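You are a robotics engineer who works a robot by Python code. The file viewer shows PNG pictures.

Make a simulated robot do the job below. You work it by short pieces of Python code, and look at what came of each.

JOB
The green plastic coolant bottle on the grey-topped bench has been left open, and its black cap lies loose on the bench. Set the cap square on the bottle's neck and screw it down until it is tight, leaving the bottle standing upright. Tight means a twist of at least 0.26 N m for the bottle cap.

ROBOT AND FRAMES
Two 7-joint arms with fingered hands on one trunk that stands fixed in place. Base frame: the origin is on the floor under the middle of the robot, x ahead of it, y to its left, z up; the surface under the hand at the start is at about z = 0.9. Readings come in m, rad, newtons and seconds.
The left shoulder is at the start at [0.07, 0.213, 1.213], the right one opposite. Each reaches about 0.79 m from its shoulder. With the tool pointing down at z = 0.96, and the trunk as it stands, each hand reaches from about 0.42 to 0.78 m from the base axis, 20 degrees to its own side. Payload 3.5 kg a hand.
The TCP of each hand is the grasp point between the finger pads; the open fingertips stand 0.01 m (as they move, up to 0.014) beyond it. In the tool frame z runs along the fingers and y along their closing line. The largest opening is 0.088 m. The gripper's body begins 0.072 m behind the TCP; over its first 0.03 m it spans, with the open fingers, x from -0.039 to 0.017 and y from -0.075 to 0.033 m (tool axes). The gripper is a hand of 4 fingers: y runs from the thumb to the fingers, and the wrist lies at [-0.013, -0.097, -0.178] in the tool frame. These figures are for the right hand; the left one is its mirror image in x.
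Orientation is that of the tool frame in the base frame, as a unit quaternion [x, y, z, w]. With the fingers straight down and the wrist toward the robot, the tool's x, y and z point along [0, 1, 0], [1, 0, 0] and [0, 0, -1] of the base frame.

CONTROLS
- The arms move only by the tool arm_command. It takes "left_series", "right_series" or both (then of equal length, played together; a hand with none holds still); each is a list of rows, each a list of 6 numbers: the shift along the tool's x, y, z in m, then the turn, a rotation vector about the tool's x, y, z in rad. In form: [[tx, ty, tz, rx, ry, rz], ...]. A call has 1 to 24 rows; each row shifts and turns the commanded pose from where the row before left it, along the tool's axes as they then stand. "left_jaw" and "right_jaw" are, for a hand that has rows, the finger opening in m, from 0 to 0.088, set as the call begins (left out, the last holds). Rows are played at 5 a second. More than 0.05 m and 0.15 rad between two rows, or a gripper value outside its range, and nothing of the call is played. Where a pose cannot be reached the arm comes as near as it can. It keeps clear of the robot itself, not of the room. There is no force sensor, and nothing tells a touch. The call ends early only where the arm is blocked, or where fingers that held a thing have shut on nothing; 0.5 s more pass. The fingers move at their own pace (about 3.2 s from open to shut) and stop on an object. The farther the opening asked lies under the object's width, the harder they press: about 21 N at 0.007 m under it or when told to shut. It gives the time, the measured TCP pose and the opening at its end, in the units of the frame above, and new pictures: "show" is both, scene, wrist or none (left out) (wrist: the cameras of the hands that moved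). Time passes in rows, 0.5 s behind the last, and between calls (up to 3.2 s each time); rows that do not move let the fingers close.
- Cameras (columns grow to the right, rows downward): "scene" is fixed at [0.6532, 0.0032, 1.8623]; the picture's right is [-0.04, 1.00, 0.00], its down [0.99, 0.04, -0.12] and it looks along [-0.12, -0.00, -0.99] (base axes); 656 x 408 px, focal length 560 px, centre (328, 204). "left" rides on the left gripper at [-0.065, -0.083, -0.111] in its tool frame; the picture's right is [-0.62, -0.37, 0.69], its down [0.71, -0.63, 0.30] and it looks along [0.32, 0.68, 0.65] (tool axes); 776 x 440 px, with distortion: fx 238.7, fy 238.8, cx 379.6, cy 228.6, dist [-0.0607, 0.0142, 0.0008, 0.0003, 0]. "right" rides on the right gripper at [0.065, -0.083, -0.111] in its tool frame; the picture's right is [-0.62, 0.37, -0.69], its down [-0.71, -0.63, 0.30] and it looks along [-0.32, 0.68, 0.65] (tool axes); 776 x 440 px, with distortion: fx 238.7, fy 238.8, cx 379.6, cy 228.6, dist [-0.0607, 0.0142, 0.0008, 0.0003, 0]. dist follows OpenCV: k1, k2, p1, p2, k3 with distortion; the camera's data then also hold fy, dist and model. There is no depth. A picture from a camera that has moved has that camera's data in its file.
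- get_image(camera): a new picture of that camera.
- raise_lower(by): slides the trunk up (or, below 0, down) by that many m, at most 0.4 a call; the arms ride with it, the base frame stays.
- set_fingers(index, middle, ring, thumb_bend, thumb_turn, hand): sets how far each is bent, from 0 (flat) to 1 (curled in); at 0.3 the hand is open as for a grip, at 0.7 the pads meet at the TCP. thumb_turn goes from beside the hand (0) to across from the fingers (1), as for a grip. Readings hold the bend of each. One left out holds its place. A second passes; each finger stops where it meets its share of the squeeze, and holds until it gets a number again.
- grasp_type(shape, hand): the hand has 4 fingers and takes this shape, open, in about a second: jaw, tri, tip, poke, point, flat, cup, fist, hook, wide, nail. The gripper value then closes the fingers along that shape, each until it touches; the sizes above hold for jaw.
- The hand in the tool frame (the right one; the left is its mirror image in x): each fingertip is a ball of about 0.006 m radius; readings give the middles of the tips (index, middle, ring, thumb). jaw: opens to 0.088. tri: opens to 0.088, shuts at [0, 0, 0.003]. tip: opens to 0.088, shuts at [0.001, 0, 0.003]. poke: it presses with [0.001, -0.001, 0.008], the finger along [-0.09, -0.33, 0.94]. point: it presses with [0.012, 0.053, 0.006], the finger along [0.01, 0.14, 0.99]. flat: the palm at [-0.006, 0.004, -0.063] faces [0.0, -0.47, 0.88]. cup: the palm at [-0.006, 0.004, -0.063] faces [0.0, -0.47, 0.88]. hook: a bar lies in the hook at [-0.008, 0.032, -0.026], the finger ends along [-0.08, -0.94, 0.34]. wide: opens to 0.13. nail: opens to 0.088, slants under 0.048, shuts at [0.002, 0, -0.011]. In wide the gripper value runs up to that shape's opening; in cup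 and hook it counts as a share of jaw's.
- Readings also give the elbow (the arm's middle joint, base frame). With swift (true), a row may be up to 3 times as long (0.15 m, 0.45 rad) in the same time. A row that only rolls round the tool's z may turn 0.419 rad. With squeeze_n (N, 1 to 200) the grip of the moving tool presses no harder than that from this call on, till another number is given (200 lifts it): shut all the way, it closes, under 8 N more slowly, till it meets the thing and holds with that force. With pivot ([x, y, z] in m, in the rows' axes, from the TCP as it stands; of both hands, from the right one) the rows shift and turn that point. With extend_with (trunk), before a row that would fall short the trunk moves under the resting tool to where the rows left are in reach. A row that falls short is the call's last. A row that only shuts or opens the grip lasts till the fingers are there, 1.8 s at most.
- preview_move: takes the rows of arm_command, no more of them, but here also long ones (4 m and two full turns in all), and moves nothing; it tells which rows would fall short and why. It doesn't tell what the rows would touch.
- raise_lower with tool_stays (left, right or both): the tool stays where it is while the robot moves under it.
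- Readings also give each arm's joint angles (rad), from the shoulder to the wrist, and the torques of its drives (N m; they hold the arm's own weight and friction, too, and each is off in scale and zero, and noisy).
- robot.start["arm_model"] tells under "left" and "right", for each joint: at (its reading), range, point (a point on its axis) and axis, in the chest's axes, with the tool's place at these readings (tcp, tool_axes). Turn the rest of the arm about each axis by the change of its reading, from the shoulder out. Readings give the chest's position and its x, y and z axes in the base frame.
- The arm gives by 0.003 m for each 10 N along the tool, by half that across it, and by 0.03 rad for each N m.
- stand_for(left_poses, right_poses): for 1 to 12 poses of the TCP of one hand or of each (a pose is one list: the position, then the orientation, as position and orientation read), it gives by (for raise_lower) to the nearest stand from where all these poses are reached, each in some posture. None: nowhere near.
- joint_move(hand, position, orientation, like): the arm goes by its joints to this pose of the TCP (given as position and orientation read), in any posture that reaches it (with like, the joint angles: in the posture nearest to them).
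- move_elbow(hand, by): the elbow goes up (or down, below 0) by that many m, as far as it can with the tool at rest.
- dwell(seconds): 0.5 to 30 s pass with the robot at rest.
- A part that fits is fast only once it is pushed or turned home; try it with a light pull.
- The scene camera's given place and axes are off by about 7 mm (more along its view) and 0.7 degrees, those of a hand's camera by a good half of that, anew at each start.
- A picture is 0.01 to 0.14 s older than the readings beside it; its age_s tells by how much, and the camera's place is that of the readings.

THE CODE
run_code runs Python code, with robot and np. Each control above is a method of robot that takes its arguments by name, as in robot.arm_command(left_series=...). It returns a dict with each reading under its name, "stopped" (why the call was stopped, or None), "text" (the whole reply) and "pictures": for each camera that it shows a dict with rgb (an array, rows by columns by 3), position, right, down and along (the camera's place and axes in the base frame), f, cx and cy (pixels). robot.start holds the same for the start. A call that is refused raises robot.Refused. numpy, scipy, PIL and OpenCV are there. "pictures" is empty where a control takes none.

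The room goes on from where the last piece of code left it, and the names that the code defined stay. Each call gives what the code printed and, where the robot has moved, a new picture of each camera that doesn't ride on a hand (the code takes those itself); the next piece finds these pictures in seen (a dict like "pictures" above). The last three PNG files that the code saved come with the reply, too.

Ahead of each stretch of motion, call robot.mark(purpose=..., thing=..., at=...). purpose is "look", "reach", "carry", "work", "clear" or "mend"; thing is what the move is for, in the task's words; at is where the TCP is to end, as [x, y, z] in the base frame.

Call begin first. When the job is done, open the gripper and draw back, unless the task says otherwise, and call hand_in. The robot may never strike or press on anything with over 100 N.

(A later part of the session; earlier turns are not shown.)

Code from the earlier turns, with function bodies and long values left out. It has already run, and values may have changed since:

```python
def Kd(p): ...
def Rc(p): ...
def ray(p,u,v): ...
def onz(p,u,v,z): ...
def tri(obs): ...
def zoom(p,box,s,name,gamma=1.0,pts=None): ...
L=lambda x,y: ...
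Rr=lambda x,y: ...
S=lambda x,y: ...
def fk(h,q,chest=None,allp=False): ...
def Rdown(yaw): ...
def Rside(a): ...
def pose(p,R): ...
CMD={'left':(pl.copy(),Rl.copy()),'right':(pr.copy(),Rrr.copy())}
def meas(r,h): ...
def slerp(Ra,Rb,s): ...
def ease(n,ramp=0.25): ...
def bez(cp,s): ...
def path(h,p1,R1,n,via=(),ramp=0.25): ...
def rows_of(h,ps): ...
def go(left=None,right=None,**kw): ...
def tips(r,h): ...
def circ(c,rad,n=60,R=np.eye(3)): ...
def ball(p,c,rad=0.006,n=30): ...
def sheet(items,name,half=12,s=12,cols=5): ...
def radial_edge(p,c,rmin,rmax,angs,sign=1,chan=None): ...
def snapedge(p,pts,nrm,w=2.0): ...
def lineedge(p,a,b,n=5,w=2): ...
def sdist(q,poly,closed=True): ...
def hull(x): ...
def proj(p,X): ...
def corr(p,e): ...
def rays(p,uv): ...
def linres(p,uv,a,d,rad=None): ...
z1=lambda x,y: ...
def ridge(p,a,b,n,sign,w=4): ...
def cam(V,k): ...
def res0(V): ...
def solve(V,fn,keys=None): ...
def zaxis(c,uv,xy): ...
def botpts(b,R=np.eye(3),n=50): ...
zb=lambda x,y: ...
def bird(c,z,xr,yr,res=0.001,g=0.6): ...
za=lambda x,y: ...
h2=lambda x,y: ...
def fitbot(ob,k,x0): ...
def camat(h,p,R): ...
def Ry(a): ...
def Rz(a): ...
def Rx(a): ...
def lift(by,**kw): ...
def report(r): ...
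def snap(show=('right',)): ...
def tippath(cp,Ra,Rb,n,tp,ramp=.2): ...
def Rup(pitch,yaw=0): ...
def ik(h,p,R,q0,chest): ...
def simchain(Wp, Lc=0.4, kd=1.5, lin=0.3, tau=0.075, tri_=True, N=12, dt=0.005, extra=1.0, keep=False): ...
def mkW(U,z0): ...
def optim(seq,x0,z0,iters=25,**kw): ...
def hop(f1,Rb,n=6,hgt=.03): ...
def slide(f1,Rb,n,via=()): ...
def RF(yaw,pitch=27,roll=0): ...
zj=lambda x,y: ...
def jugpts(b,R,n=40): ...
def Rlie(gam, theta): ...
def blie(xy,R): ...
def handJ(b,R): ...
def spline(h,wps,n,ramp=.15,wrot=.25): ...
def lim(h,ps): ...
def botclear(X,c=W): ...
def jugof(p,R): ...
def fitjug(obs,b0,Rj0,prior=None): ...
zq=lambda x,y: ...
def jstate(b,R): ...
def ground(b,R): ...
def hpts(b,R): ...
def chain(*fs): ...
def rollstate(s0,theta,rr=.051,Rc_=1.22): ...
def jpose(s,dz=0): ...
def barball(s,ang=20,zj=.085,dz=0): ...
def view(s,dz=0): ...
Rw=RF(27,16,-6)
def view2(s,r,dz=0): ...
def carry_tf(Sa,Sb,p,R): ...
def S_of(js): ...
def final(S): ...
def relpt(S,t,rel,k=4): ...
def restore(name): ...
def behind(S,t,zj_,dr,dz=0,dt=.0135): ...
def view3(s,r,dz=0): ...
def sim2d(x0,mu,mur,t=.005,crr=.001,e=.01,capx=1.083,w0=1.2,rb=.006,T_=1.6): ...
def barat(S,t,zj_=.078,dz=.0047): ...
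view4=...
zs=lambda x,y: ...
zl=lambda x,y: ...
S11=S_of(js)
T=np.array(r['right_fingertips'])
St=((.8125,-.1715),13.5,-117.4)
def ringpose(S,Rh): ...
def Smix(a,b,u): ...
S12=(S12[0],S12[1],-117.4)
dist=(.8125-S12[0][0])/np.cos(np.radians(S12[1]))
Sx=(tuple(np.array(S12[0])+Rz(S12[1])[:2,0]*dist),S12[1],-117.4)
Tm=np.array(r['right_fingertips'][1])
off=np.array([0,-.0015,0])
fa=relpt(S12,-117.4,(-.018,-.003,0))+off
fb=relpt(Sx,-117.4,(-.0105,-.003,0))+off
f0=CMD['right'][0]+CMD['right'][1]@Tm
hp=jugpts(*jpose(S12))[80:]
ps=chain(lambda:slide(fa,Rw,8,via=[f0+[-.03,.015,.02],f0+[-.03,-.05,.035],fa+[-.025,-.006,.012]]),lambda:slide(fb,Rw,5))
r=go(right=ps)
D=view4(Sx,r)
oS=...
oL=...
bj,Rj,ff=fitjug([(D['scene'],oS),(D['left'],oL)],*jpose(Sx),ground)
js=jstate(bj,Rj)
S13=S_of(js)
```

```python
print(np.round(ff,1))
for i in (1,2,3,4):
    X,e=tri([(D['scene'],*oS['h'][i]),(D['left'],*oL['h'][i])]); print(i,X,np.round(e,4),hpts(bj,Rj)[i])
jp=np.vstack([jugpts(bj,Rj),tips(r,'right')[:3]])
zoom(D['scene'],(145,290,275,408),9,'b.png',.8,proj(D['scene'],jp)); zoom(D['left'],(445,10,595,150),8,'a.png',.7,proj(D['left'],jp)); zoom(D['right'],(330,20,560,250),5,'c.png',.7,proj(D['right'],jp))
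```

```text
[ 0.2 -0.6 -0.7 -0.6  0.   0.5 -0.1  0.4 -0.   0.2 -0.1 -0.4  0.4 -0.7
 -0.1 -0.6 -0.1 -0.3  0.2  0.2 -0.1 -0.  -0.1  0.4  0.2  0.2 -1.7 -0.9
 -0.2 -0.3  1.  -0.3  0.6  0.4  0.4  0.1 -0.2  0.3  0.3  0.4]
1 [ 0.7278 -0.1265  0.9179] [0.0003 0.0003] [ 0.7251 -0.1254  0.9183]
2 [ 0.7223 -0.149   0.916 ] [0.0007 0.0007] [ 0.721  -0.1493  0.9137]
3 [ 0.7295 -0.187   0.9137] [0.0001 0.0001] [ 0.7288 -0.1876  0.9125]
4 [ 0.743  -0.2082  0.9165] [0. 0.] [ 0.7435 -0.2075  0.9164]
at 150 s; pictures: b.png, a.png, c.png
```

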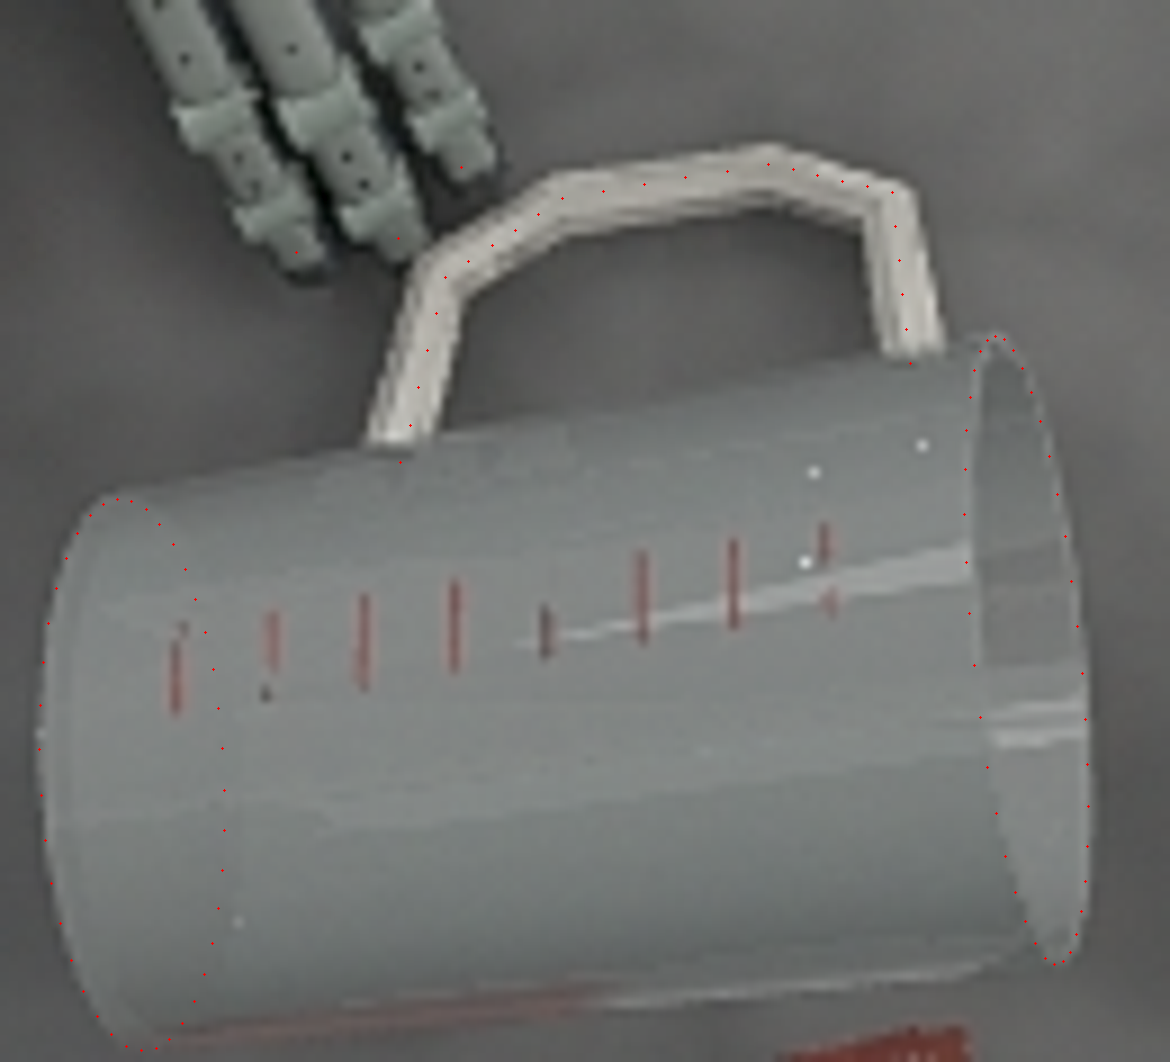

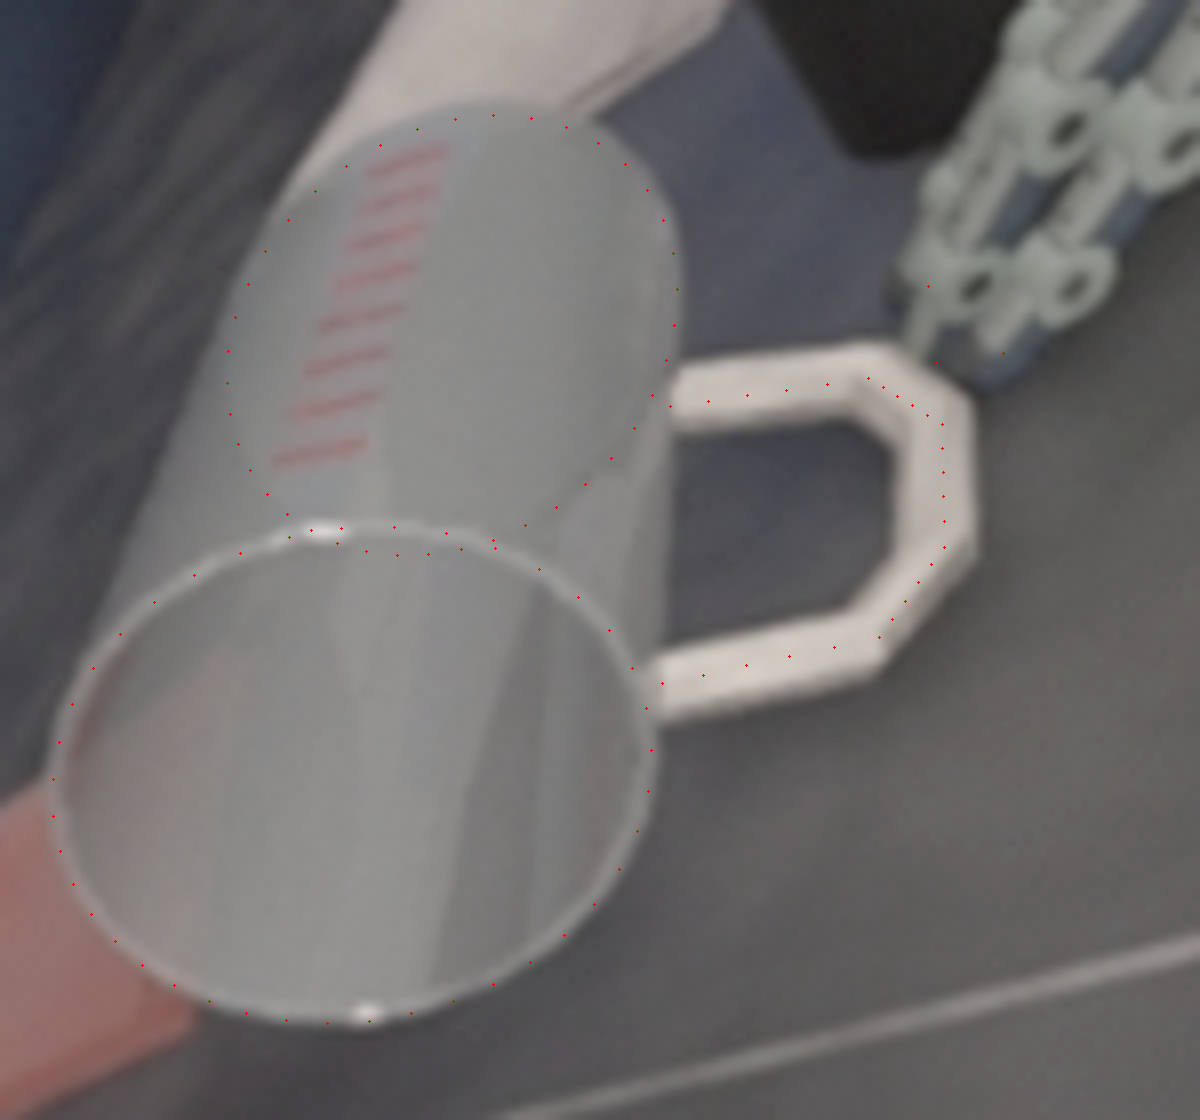

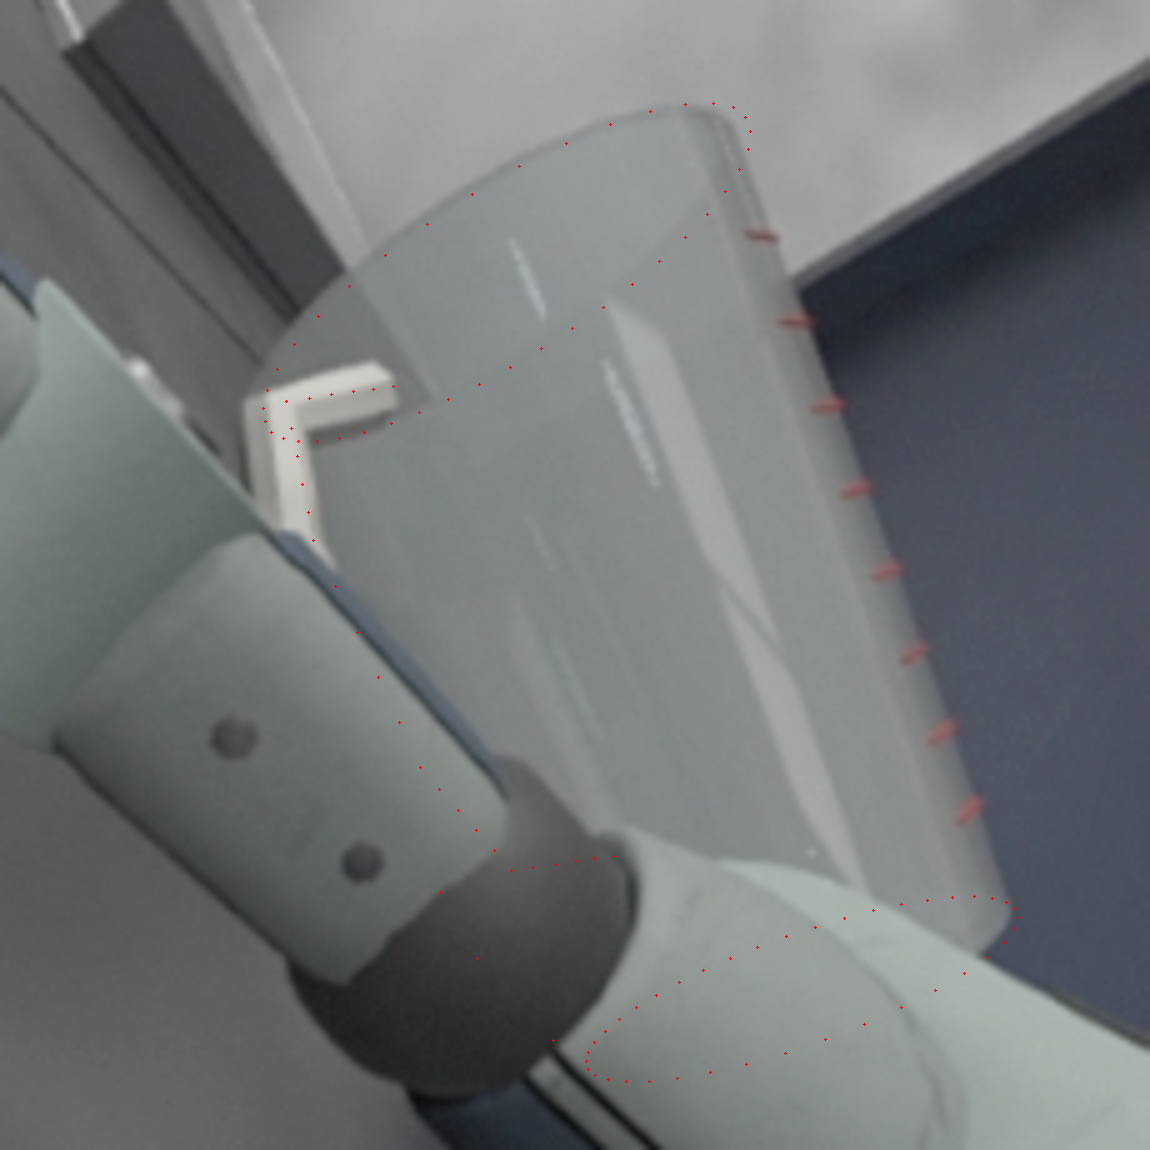

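```python
wp=[(-117.4,(-.0130,-.009,-.0035)),(-117.4,(-.0135,-.0035,-.003)),(-117.4,(-.0095,-.0025,-.003)),(-117,(-.0052,-.0028,-.0033)),(-114.5,(-.0024,-.003,-.004)),(-110.5,(.0003,-.0033,-.0048)),(-104,(.003,-.0035,-.0058)),(-96,(.0052,-.003,-.0068)),(-87,(.0066,-.001,-.008)),(-82,(.0068,.001,-.009))]
ps=[]
for t,rl in wp:
    u=max(0,(t+112)/30); R=slerp(Rw,RF(23,24,-4),u); f=relpt(S13,t,rl)+[0,-.0015,0]; ps.append((f-R@Tm,R)); print(t,f.round(4))
r=go(right=ps); print(tips(r,'right'))
S14=((S13[0][0]+.0148,S13[0][1]+.004),S13[1]-1,S13[2])
D=view4(rollstate(S14,-80.5),r)
```

```text
-117.4 [ 0.7314 -0.2203  0.9081]
-117.4 [ 0.73   -0.215   0.9086]
-117.4 [ 0.7337 -0.2133  0.9086]
-117 [ 0.7381 -0.2128  0.9088]
-114.5 [ 0.7415 -0.2124  0.9114]
-110.5 [ 0.7454 -0.212   0.9159]
-104 [ 0.7508 -0.2113  0.9239]
-96 [ 0.7577 -0.2096  0.9343]
-87 [ 0.7661 -0.2063  0.9461]
-82 [ 0.7709 -0.2035  0.9523]
t 152.2 stopped None chest [0.0035, -0.0001, 1.0232]
right [ 0.7057 -0.2249  0.9115] err mm [ 0.8  0.1 -0.9] rot [-0.0014  0.0019 -0.0041] w 0.1358 bend [0.06, 0.08, 0.08, 0.05, 0.02]
   tips [[0.0072, 0.0734, -0.0133], [-0.0088, 0.0792, -0.0079], [-0.0262, 0.0748, -0.0129], [0.0892, -0.0362, -0.0736]]
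   q [2.154, 0.632, 0.649, 1.384, 0.124, -0.024, -1.031] tau [14.94, -1.5, 5.55, -3.3, -0.93, 0.46, 0.03]
[[ 0.7587 -0.1917  0.9528]
 [ 0.7719 -0.2036  0.9513]
 [ 0.7729 -0.2218  0.9553]
 [ 0.6118 -0.1638  0.9578]]
at 152 s; pictures: scene, b.png, a.png
```

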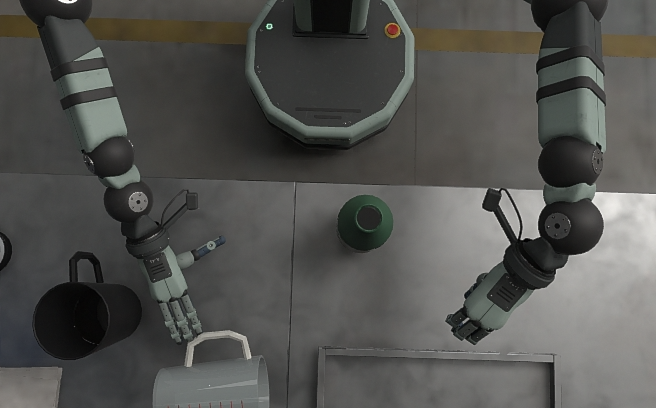

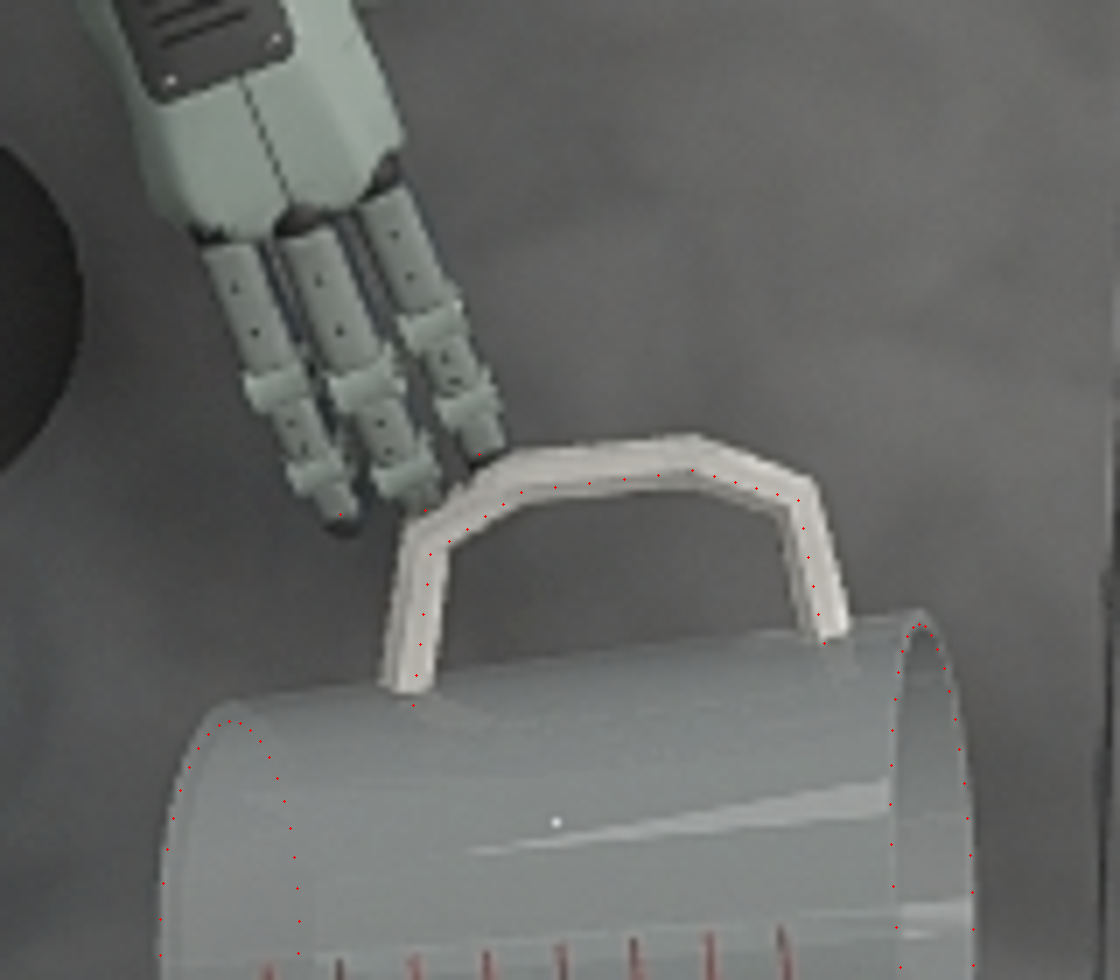

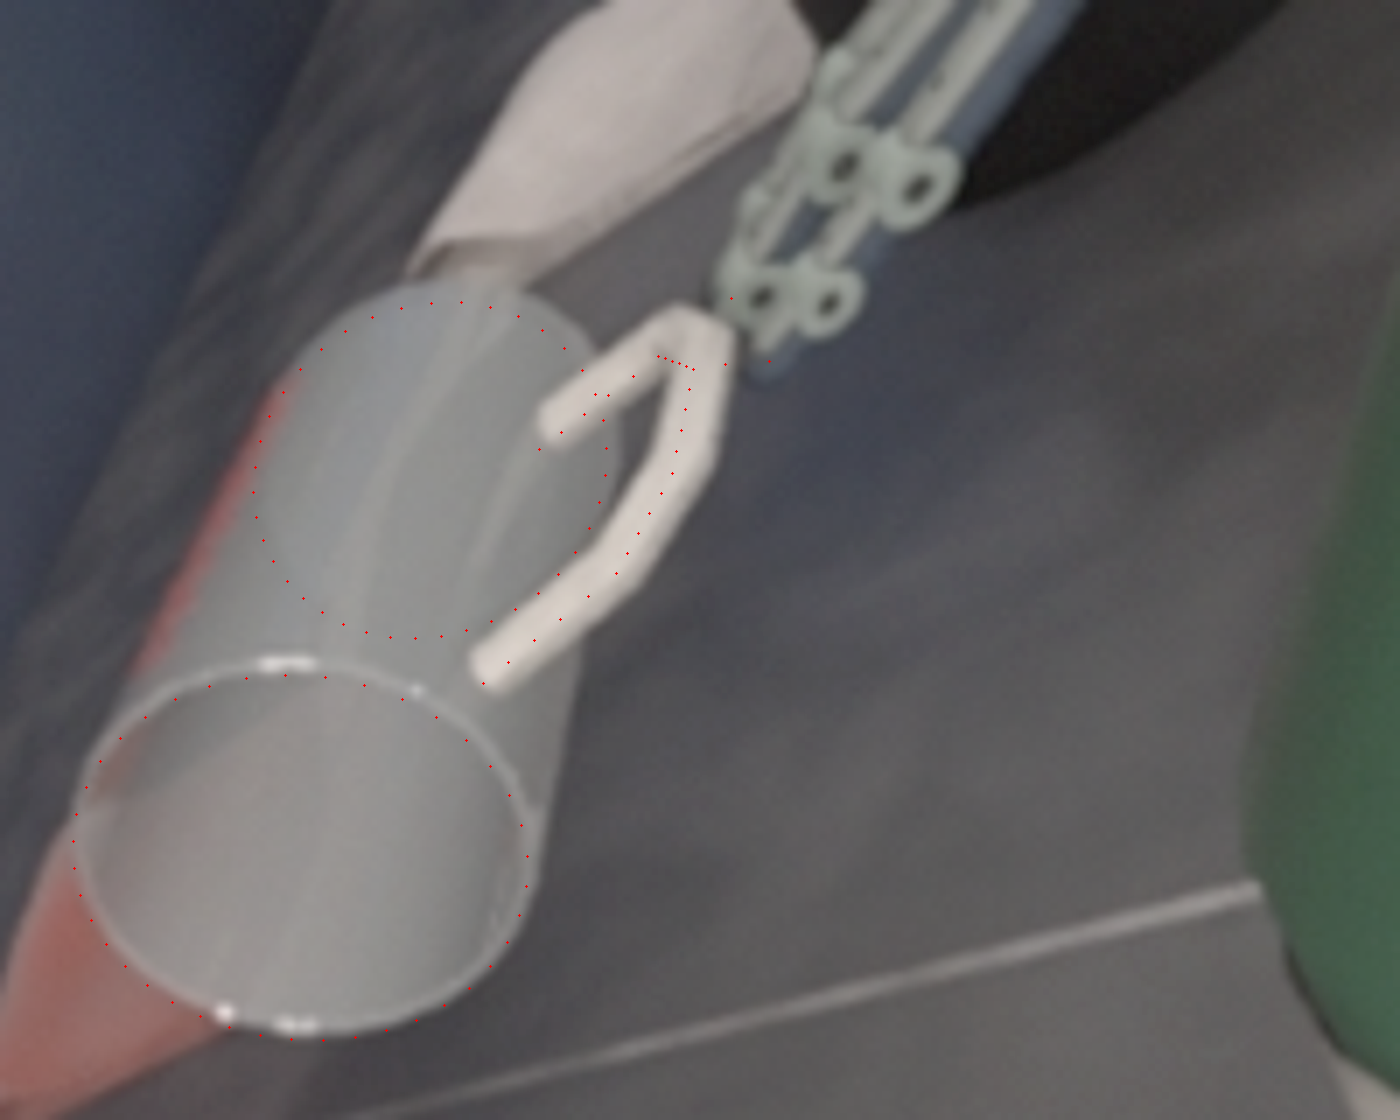

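```python
oS=dict(top=[zs(*q) for q in [(920,610),(897,690),(889,830),(898,965),(974,900),(958,720)]],bot=[zs(*q) for q in [(232,701),(188,760),(165,860),(160,970)]],h={1:zs(795,495),2:zs(693,460),3:zs(515,473),4:zs(425,535)})
oL=dict(top=[zl(*q) for q in [(78,830),(130,720),(288,663),(417,690),(500,765),(535,870),(470,985),(297,1025),(225,1013),(115,935)]],bot=[zl(*q) for q in [(340,320),(450,280),(550,305)]],h={4:zl(680,332),0:zl(497,665),5:zl(560,420)})
bj,Rj,ff=fitjug([(D['scene'],oS),(D['left'],oL)],*jpose(rollstate(S14,-80)),ground);js=jstate(bj,Rj);print(js,np.round(ff,1))
S15=S_of(js); print(final(S15)); print((tips(r,'right')[:3]-bj)@Rj)
```

```text
{'loop': array([ 0.8514, -0.1478,  0.9518]), 'gam': np.float64(6.7), 'tilt': np.float64(2.5), 'theta': np.float64(-78.6), 'low': np.float64(0.9008)} [ 0.  -0.4  0.  -0.1  0.8  0.3 -0.7 -1.  -0.7 -0.3  0.3 -0.5  0.  -0.2
  0.4  0.2  0.3  0.   0.5  0.8  0.5  0.5 -0.6 -0.4 -0.4 -0.9 -0.2  0.
  1.3  0.9  0.2 -0.7  0.2 -0.5  0.3 -0.6  0.9  0.5  0.8]
(np.float64(0.9210909222095092), ((np.float64(1.0217579311637977), np.float64(-0.13978029067968517)), np.float64(-1.3095081967213096), 113), array([ 1.0821, -0.1401,  0.9259]))
[[ 0.0957 -0.017   0.0634]
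 [ 0.0841 -0.0155  0.0499]
 [ 0.0861 -0.0111  0.0319]]
at 152 s; pictures: none, as the robot has not moved
```

```python
wp=[(-88,(-.0075,-.002,-.011)),(-103,(-.009,-.003,-.0075)),(-114,(-.0105,-.003,-.005)),(-117.4,(-.0130,-.003,-.003)),(-117.2,(-.0095,-.003,-.0028)),(-115,(-.0068,-.0032,-.0033)),(-110.5,(-.0048,-.0035,-.0042)),(-103,(-.003,-.0035,-.0058)),(-94,(-.0015,-.002,-.0072)),(-85,(-.0005,.0005,-.0085)),(-80,(0,.003,-.009))]
ps=[]
for t,rl in wp:
    u=max(0,(t+112)/32); R=slerp(Rw,RF(23,24,-4),u); f=relpt(S15,t,rl)+[0,-.0005,0]; ps.append((f-R@Tm,R)); print(t,f.round(4))
r=go(right=ps); print(tips(r,'right'))
S16=((S15[0][0]+.006,S15[0][1]+.002),S15[1]-.3,S15[2])
D=view4(rollstate(S16,-78.5),r)
```

```text
-88 [ 0.7587 -0.2032  0.9417]
-103 [ 0.7466 -0.2059  0.9236]
-114 [ 0.7408 -0.2068  0.9111]
-117.4 [ 0.7375 -0.2073  0.9086]
-117.2 [ 0.741  -0.2068  0.9091]
-115 [ 0.7442 -0.2065  0.9114]
-110.5 [ 0.7475 -0.2063  0.9165]
-103 [ 0.7526 -0.2056  0.9253]
-94 [ 0.7596 -0.2031  0.9368]
-85 [ 0.7681 -0.1995  0.9485]
-80 [ 0.7735 -0.1964  0.9552]
t 154.8 stopped None chest [0.0035, -0.0001, 1.0229]
right [ 0.7086 -0.2189  0.9154] err mm [ 1.1 -1.1  0.2] rot [-0.0038 -0.0044 -0.0004] w 0.1358 bend [0.06, 0.08, 0.08, 0.05, 0.02]
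   tips [[0.0072, 0.0734, -0.0133], [-0.0091, 0.0793, -0.0092], [-0.0262, 0.0748, -0.0129], [0.0892, -0.0362, -0.0736]]
   q [2.143, 0.621, 0.679, 1.372, 0.145, -0.024, -1.037] tau [14.06, -1.96, 5.63, -3.6, -0.99, 0.39, 0.04]
[[ 0.7612 -0.1854  0.9569]
 [ 0.7741 -0.1977  0.9568]
 [ 0.7755 -0.2155  0.9596]
 [ 0.6142 -0.158   0.9609]]
at 155 s; pictures: scene, b.png, a.png
```

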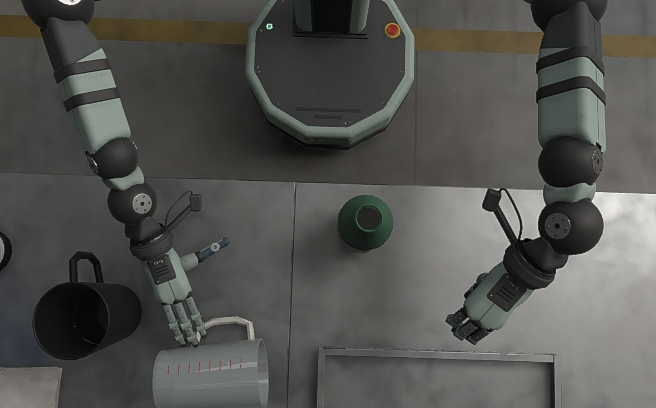

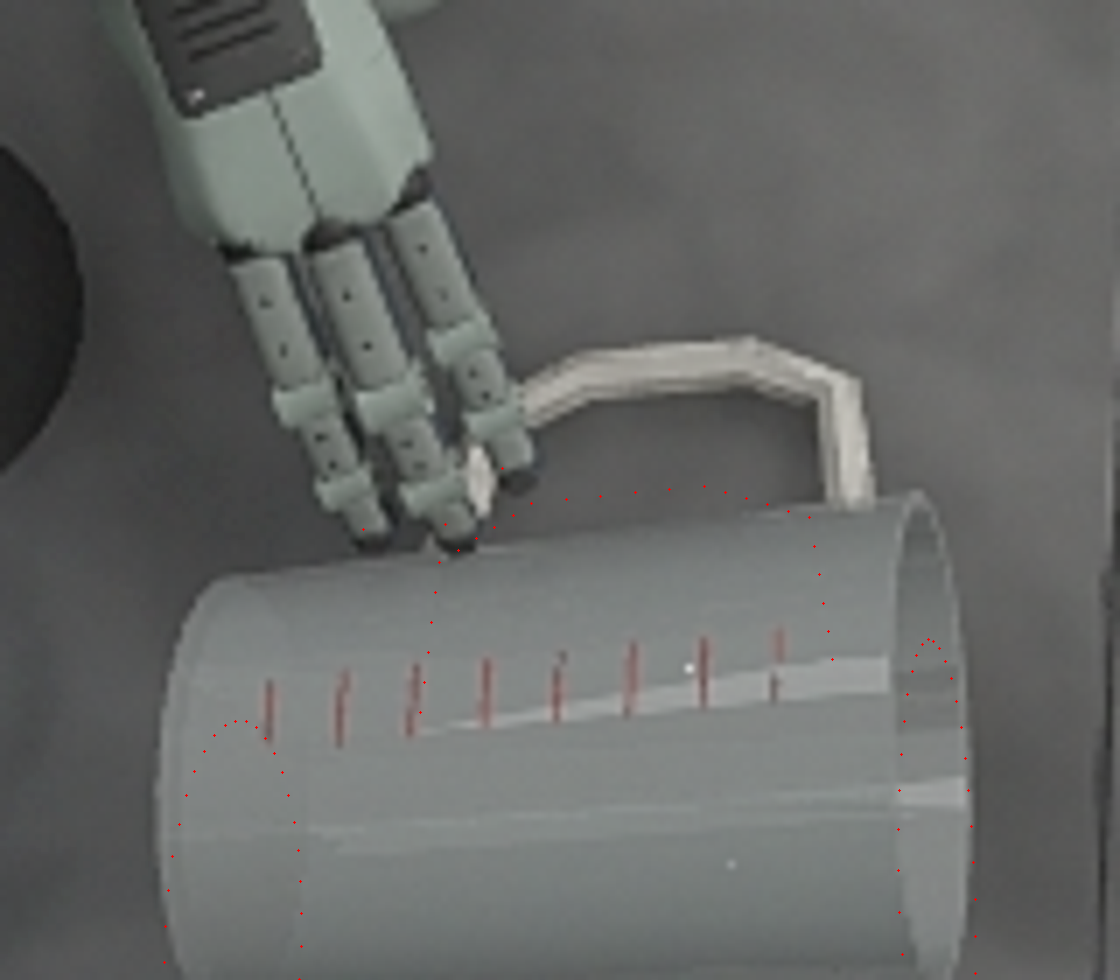

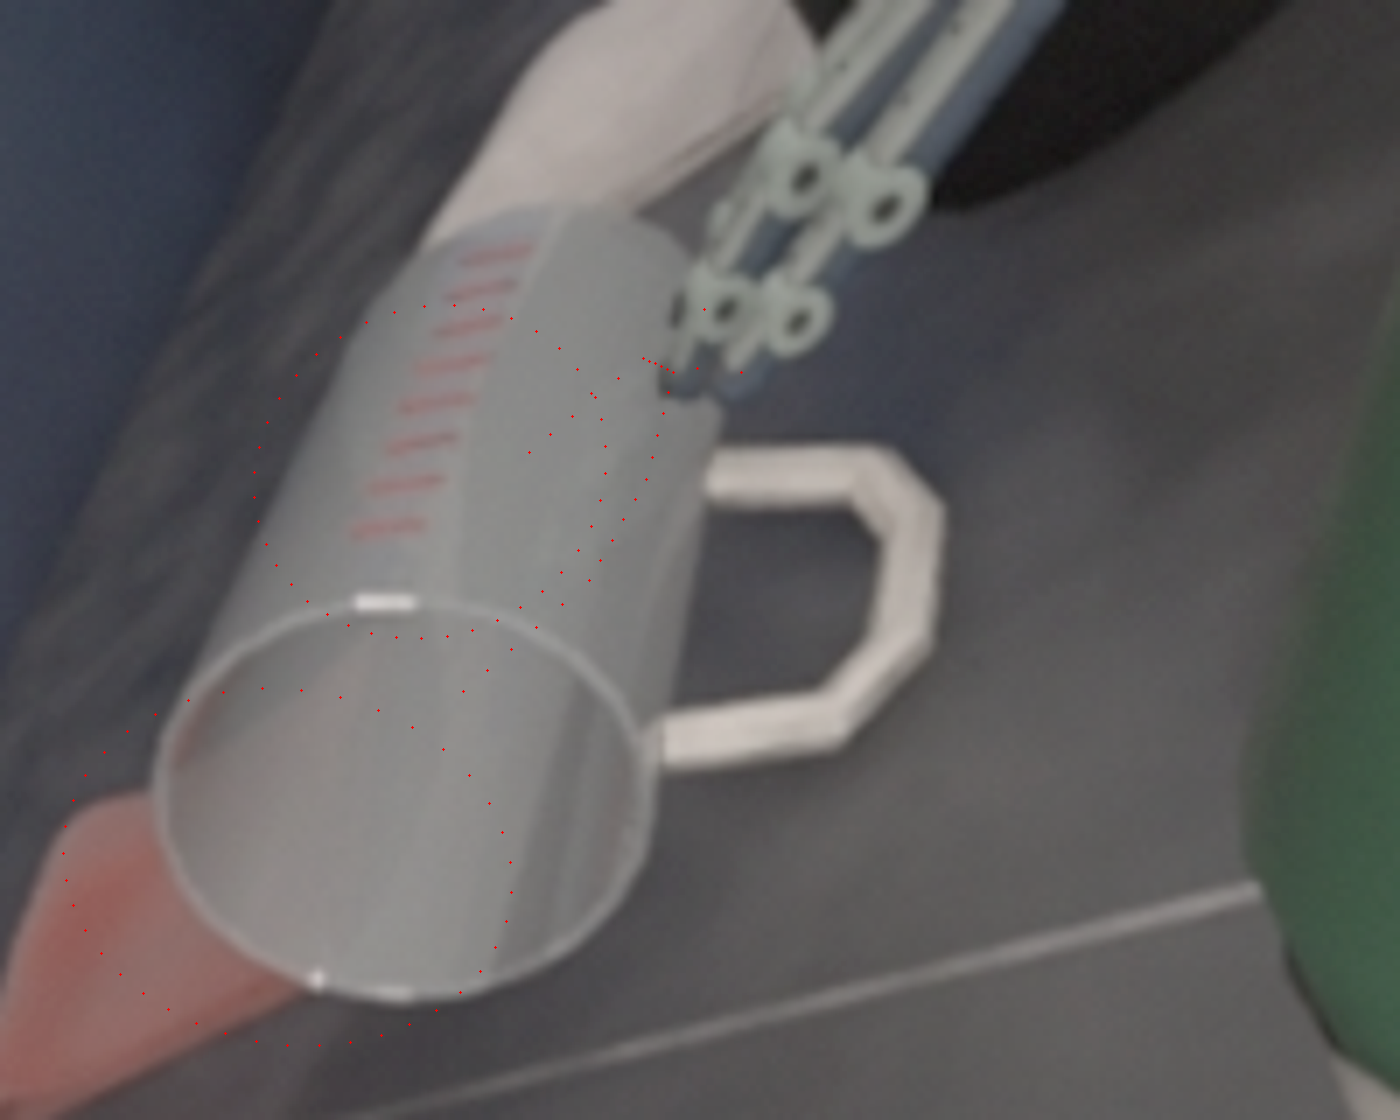

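```python
oS=dict(top=[zs(*q) for q in [(917,494),(896,570),(890,720),(904,910),(970,830),(955,610)]],bot=[zs(*q) for q in [(228,577),(186,635),(160,750),(162,880),(180,965)]],h={1:zs(838,395),2:zs(748,362),3:zs(585,373)})
oL=dict(top=[zl(*q) for q in [(158,790),(215,670),(385,602),(500,615),(600,680),(648,790),(585,930),(395,993),(317,978),(205,905)]],h={1:zl(830,718),2:zl(900,635),3:zl(912,522),4:zl(872,472)})
bj,Rj,ff=fitjug([(D['scene'],oS),(D['left'],oL)],*jpose(rollstate(S16,-117)),ground);js=jstate(bj,Rj);print(js,np.abs(ff).max())
S17=S_of(js); print(final(S17))
T=np.array(r['right_fingertips']); Tm=T[1].copy(); Tir=(T[0]+T[2])/2
```

```text
{'loop': array([ 0.8256, -0.1498,  0.9517]), 'gam': np.float64(6.7), 'tilt': np.float64(2.5), 'theta': np.float64(-116.3), 'low': np.float64(0.9006)} 1.0929371543956212
(np.float64(0.928833482651016), ((np.float64(1.0295909671652559), np.float64(-0.14300706726407258)), np.float64(-2.8854918032786907), 113), array([ 1.0899, -0.145 ,  0.9259]))
at 155 s; pictures: none, as the robot has not moved
```

```python
S17=rollstate(S17,-117.2); b_,R_=jpose(S17); bar=b_+R_@[.0955,0,.095]; fw=Rz(S17[1])[:,0]
Rq=RF(8,14,1.5); fm=bar+fw*.0085+[0,-.001,0]; fm[2]=.9158
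Se=((S17[0][0]-.0115,S17[0][1]+.001),S17[1]+1.6,-117.3)
st=relpt(Se,-117.3,(-.018,-.004,0))+[0,-.0005,0]; st[2]=.9085
f0=CMD['right'][0]+CMD['right'][1]@Tm; fb=fm-fw*.0105
ps=chain(lambda:slide(fm,Rq,6,via=[f0+[-.015,.02,-.003],fm+[0,0,.02]]),lambda:slide(fb,Rq,3),lambda:slide(fb+[0,0,.008],Rq,1),lambda:slide(st,Rw,7,via=[fb+[0,0,.03],st+[-.005,.01,.05],st+[-.012,-.005,.012]]))
print(lim('right',ps))
robot.mark(purpose='mend',thing='clear jug, to fetch the black cap',at=ps[-1][0].tolist())
r=go(right=ps); print(tips(r,'right'))
D=view4(Se,r)
```

```text
(np.float64(0.018), np.float64(0.069))
t 158.7 stopped None chest [0.0033, -0.0002, 1.0231]
right [ 0.6595 -0.2323  0.8762] err mm [-1.   1.6 -0.8] rot [ 0.0013 -0.0037  0.001 ] w 0.1358 bend [0.06, 0.08, 0.08, 0.05, 0.02]
   tips [[0.0072, 0.0734, -0.0133], [-0.009, 0.0794, -0.0082], [-0.0262, 0.0748, -0.0129], [0.0892, -0.0362, -0.0736]]
   q [2.194, 0.696, 0.63, 1.527, 0.216, -0.04, -1.124] tau [14.07, -2.48, 5.68, -2.89, -0.79, 0.47, 0.07]
[[ 0.7141 -0.1925  0.9085]
 [ 0.728  -0.2039  0.907 ]
 [ 0.7305 -0.2214  0.9121]
 [ 0.567  -0.1728  0.9271]]
at 159 s; pictures: scene, b.png, a.png
```

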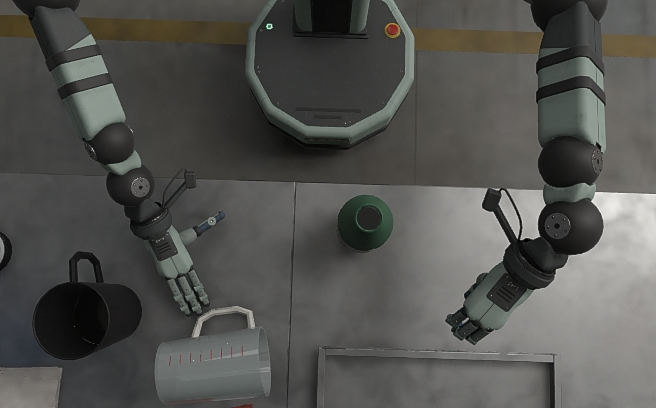

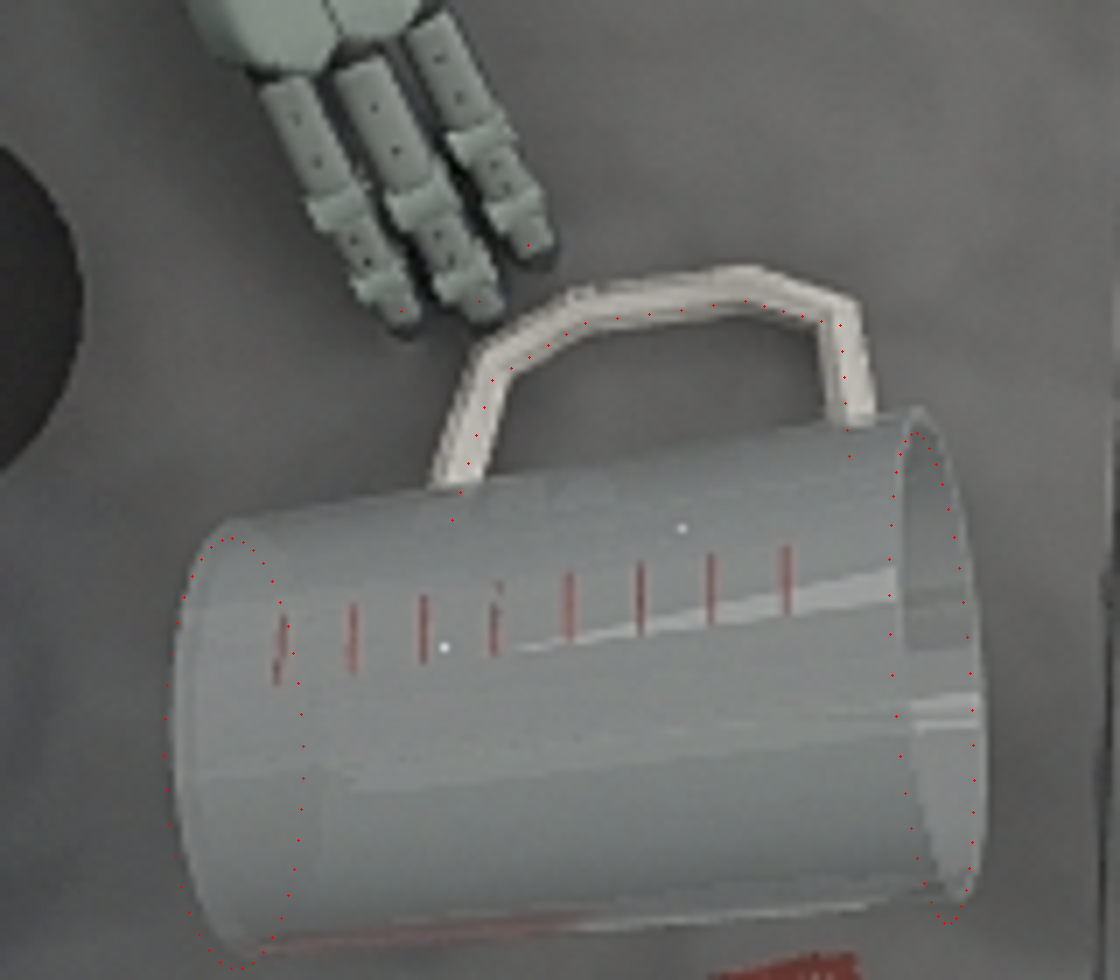

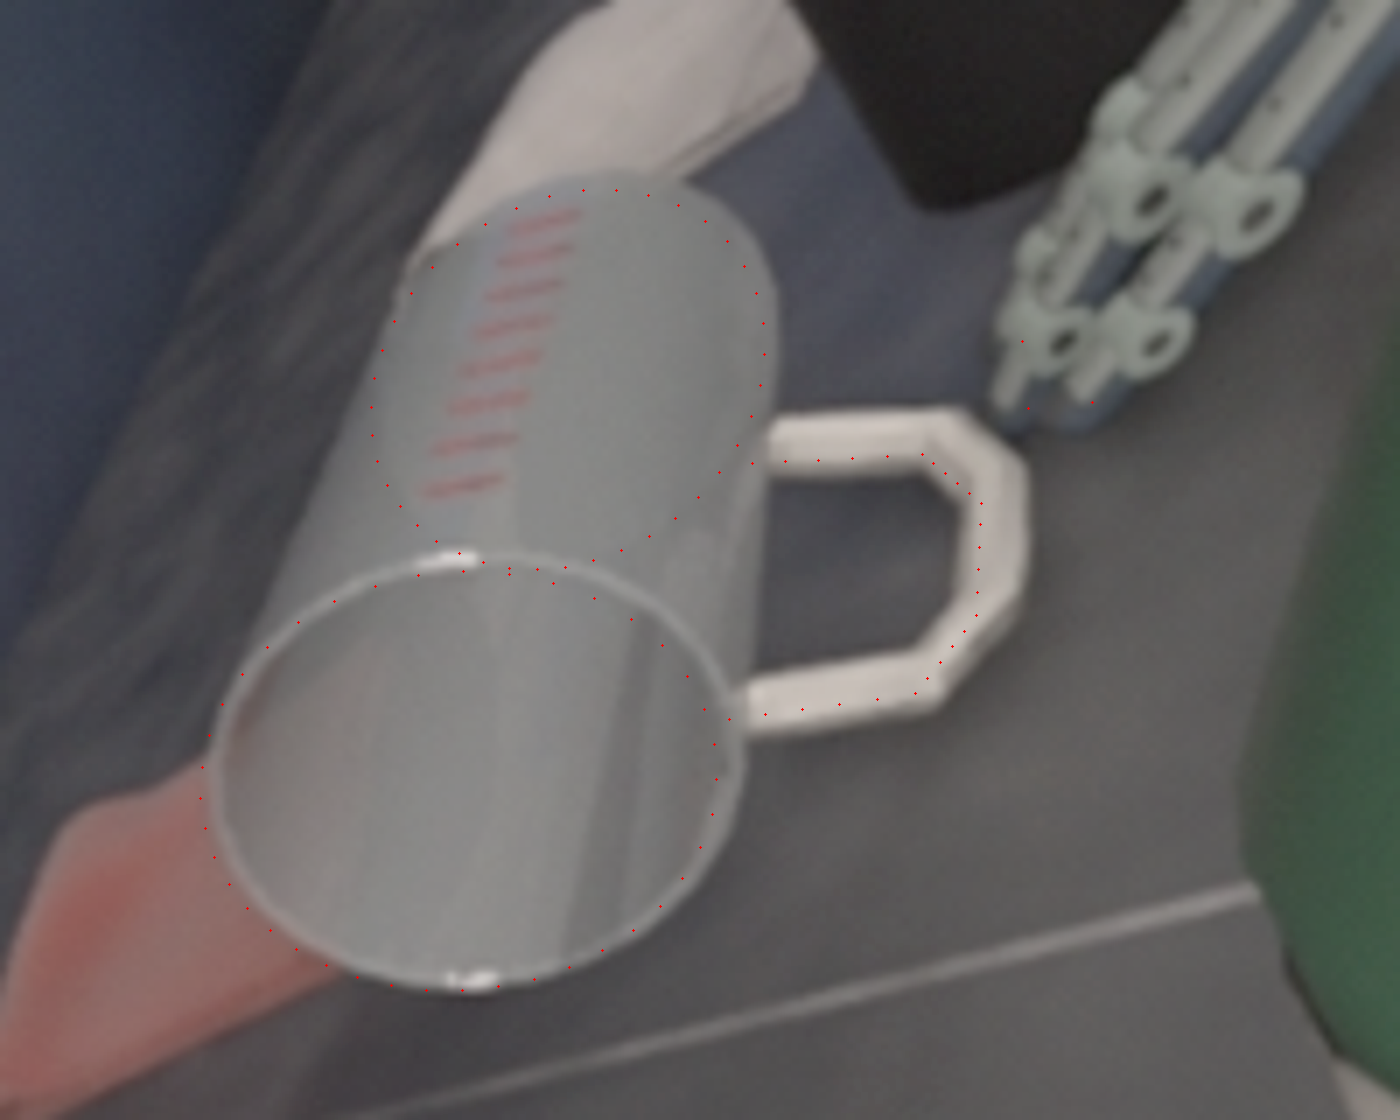

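```python
oS=dict(top=[zs(*q) for q in [(915,410),(897,495),(902,670),(928,830),(958,900),(985,780),(968,565)]],bot=[zs(*q) for q in [(232,521),(190,580),(172,700),(187,850),(230,945)]],h={1:zs(838,312),2:zs(748,287),3:zs(588,308),4:zs(494,360)})
oL=dict(top=[zl(*q) for q in [(217,785),(275,645),(450,560),(570,565),(680,628),(738,745),(670,890),(472,980),(380,975),(265,905)]],h={1:zl(925,677),2:zl(990,590),3:zl(992,482),4:zl(942,437)})
bj,Rj,ff=fitjug([(D['scene'],oS),(D['left'],oL)],*jpose(Se),ground);js=jstate(bj,Rj);print(js,np.abs(ff).max())
S18=S_of(js); fn=final(S18); print(fn); assert abs(fn[0]-.913)<.0025 and abs(fn[2][1]+.133)<.004
Tm=np.array(r['right_fingertips'][1]); ex=.913-fn[0]+.002
wp=[(-117.4,(-.0115-ex,-.0035,-.003)),(-117.4,(-.0090,-.003,-.003)),(-117,(-.0052,-.0025,-.0033)),(-114.5,(-.0024,-.0024,-.004)),(-110.5,(.0003,-.0024,-.0048)),(-104,(.003,-.0025,-.0058)),(-96,(.0052,-.002,-.0068)),(-87,(.0062,0,-.008)),(-82,(.0058,.003,-.009))]
ps=[]
for t,rl in wp:
    u=max(0,(t+112)/30); R=slerp(Rw,RF(23,24,-4),u); f=relpt(S18,t,np.array(rl)+[ex,0,0])+[0,-.0012,0]; ps.append((f-R@Tm,R)); print(t,f.round(4))
r=go(right=ps); print(tips(r,'right'))
S19=((S18[0][0]+.014,S18[0][1]+.004),S18[1]-1.2,S18[2])
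D=view4(rollstate(S19,-80),r)
```

```text
{'loop': array([ 0.809 , -0.1477,  0.9518]), 'gam': np.float64(9.0), 'tilt': np.float64(2.5), 'theta': np.float64(-116.3), 'low': np.float64(0.9006)} 2.029080773969895
(np.float64(0.9118410516739152), ((np.float64(1.0125540184782529), np.float64(-0.13272601651107965)), np.float64(-0.5854918032786909), 113), array([ 1.0729, -0.1323,  0.9259]))
-117.4 [ 0.7306 -0.2048  0.9086]
-117.4 [ 0.7362 -0.2034  0.9086]
-117 [ 0.7399 -0.2023  0.9088]
-114.5 [ 0.7432 -0.2017  0.9114]
-110.5 [ 0.7471 -0.2011  0.9159]
-104 [ 0.7525 -0.2004  0.9239]
-96 [ 0.7595 -0.1989  0.9343]
-87 [ 0.7675 -0.1958  0.9461]
-82 [ 0.7717 -0.1923  0.9523]
t 160.9 stopped None chest [0.0034, -0.0002, 1.0231]
right [ 0.7046 -0.2134  0.9121] err mm [-1.   0.2  0.1] rot [ 0.0002 -0.0019 -0.0011] w 0.1358 bend [0.06, 0.08, 0.08, 0.05, 0.02]
   tips [[0.0072, 0.0734, -0.0133], [-0.009, 0.0794, -0.0082], [-0.0262, 0.0748, -0.0129], [0.0892, -0.0362, -0.0736]]
   q [2.136, 0.632, 0.698, 1.395, 0.157, -0.002, -1.045] tau [14.09, -2.33, 5.74, -3.81, -1.14, 0.4, 0.06]
[[ 0.7574 -0.1801  0.9536]
 [ 0.7707 -0.1922  0.9525]
 [ 0.7717 -0.2102  0.9562]
 [ 0.6104 -0.1526  0.9581]]
at 161 s; pictures: scene, b.png, a.png
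```

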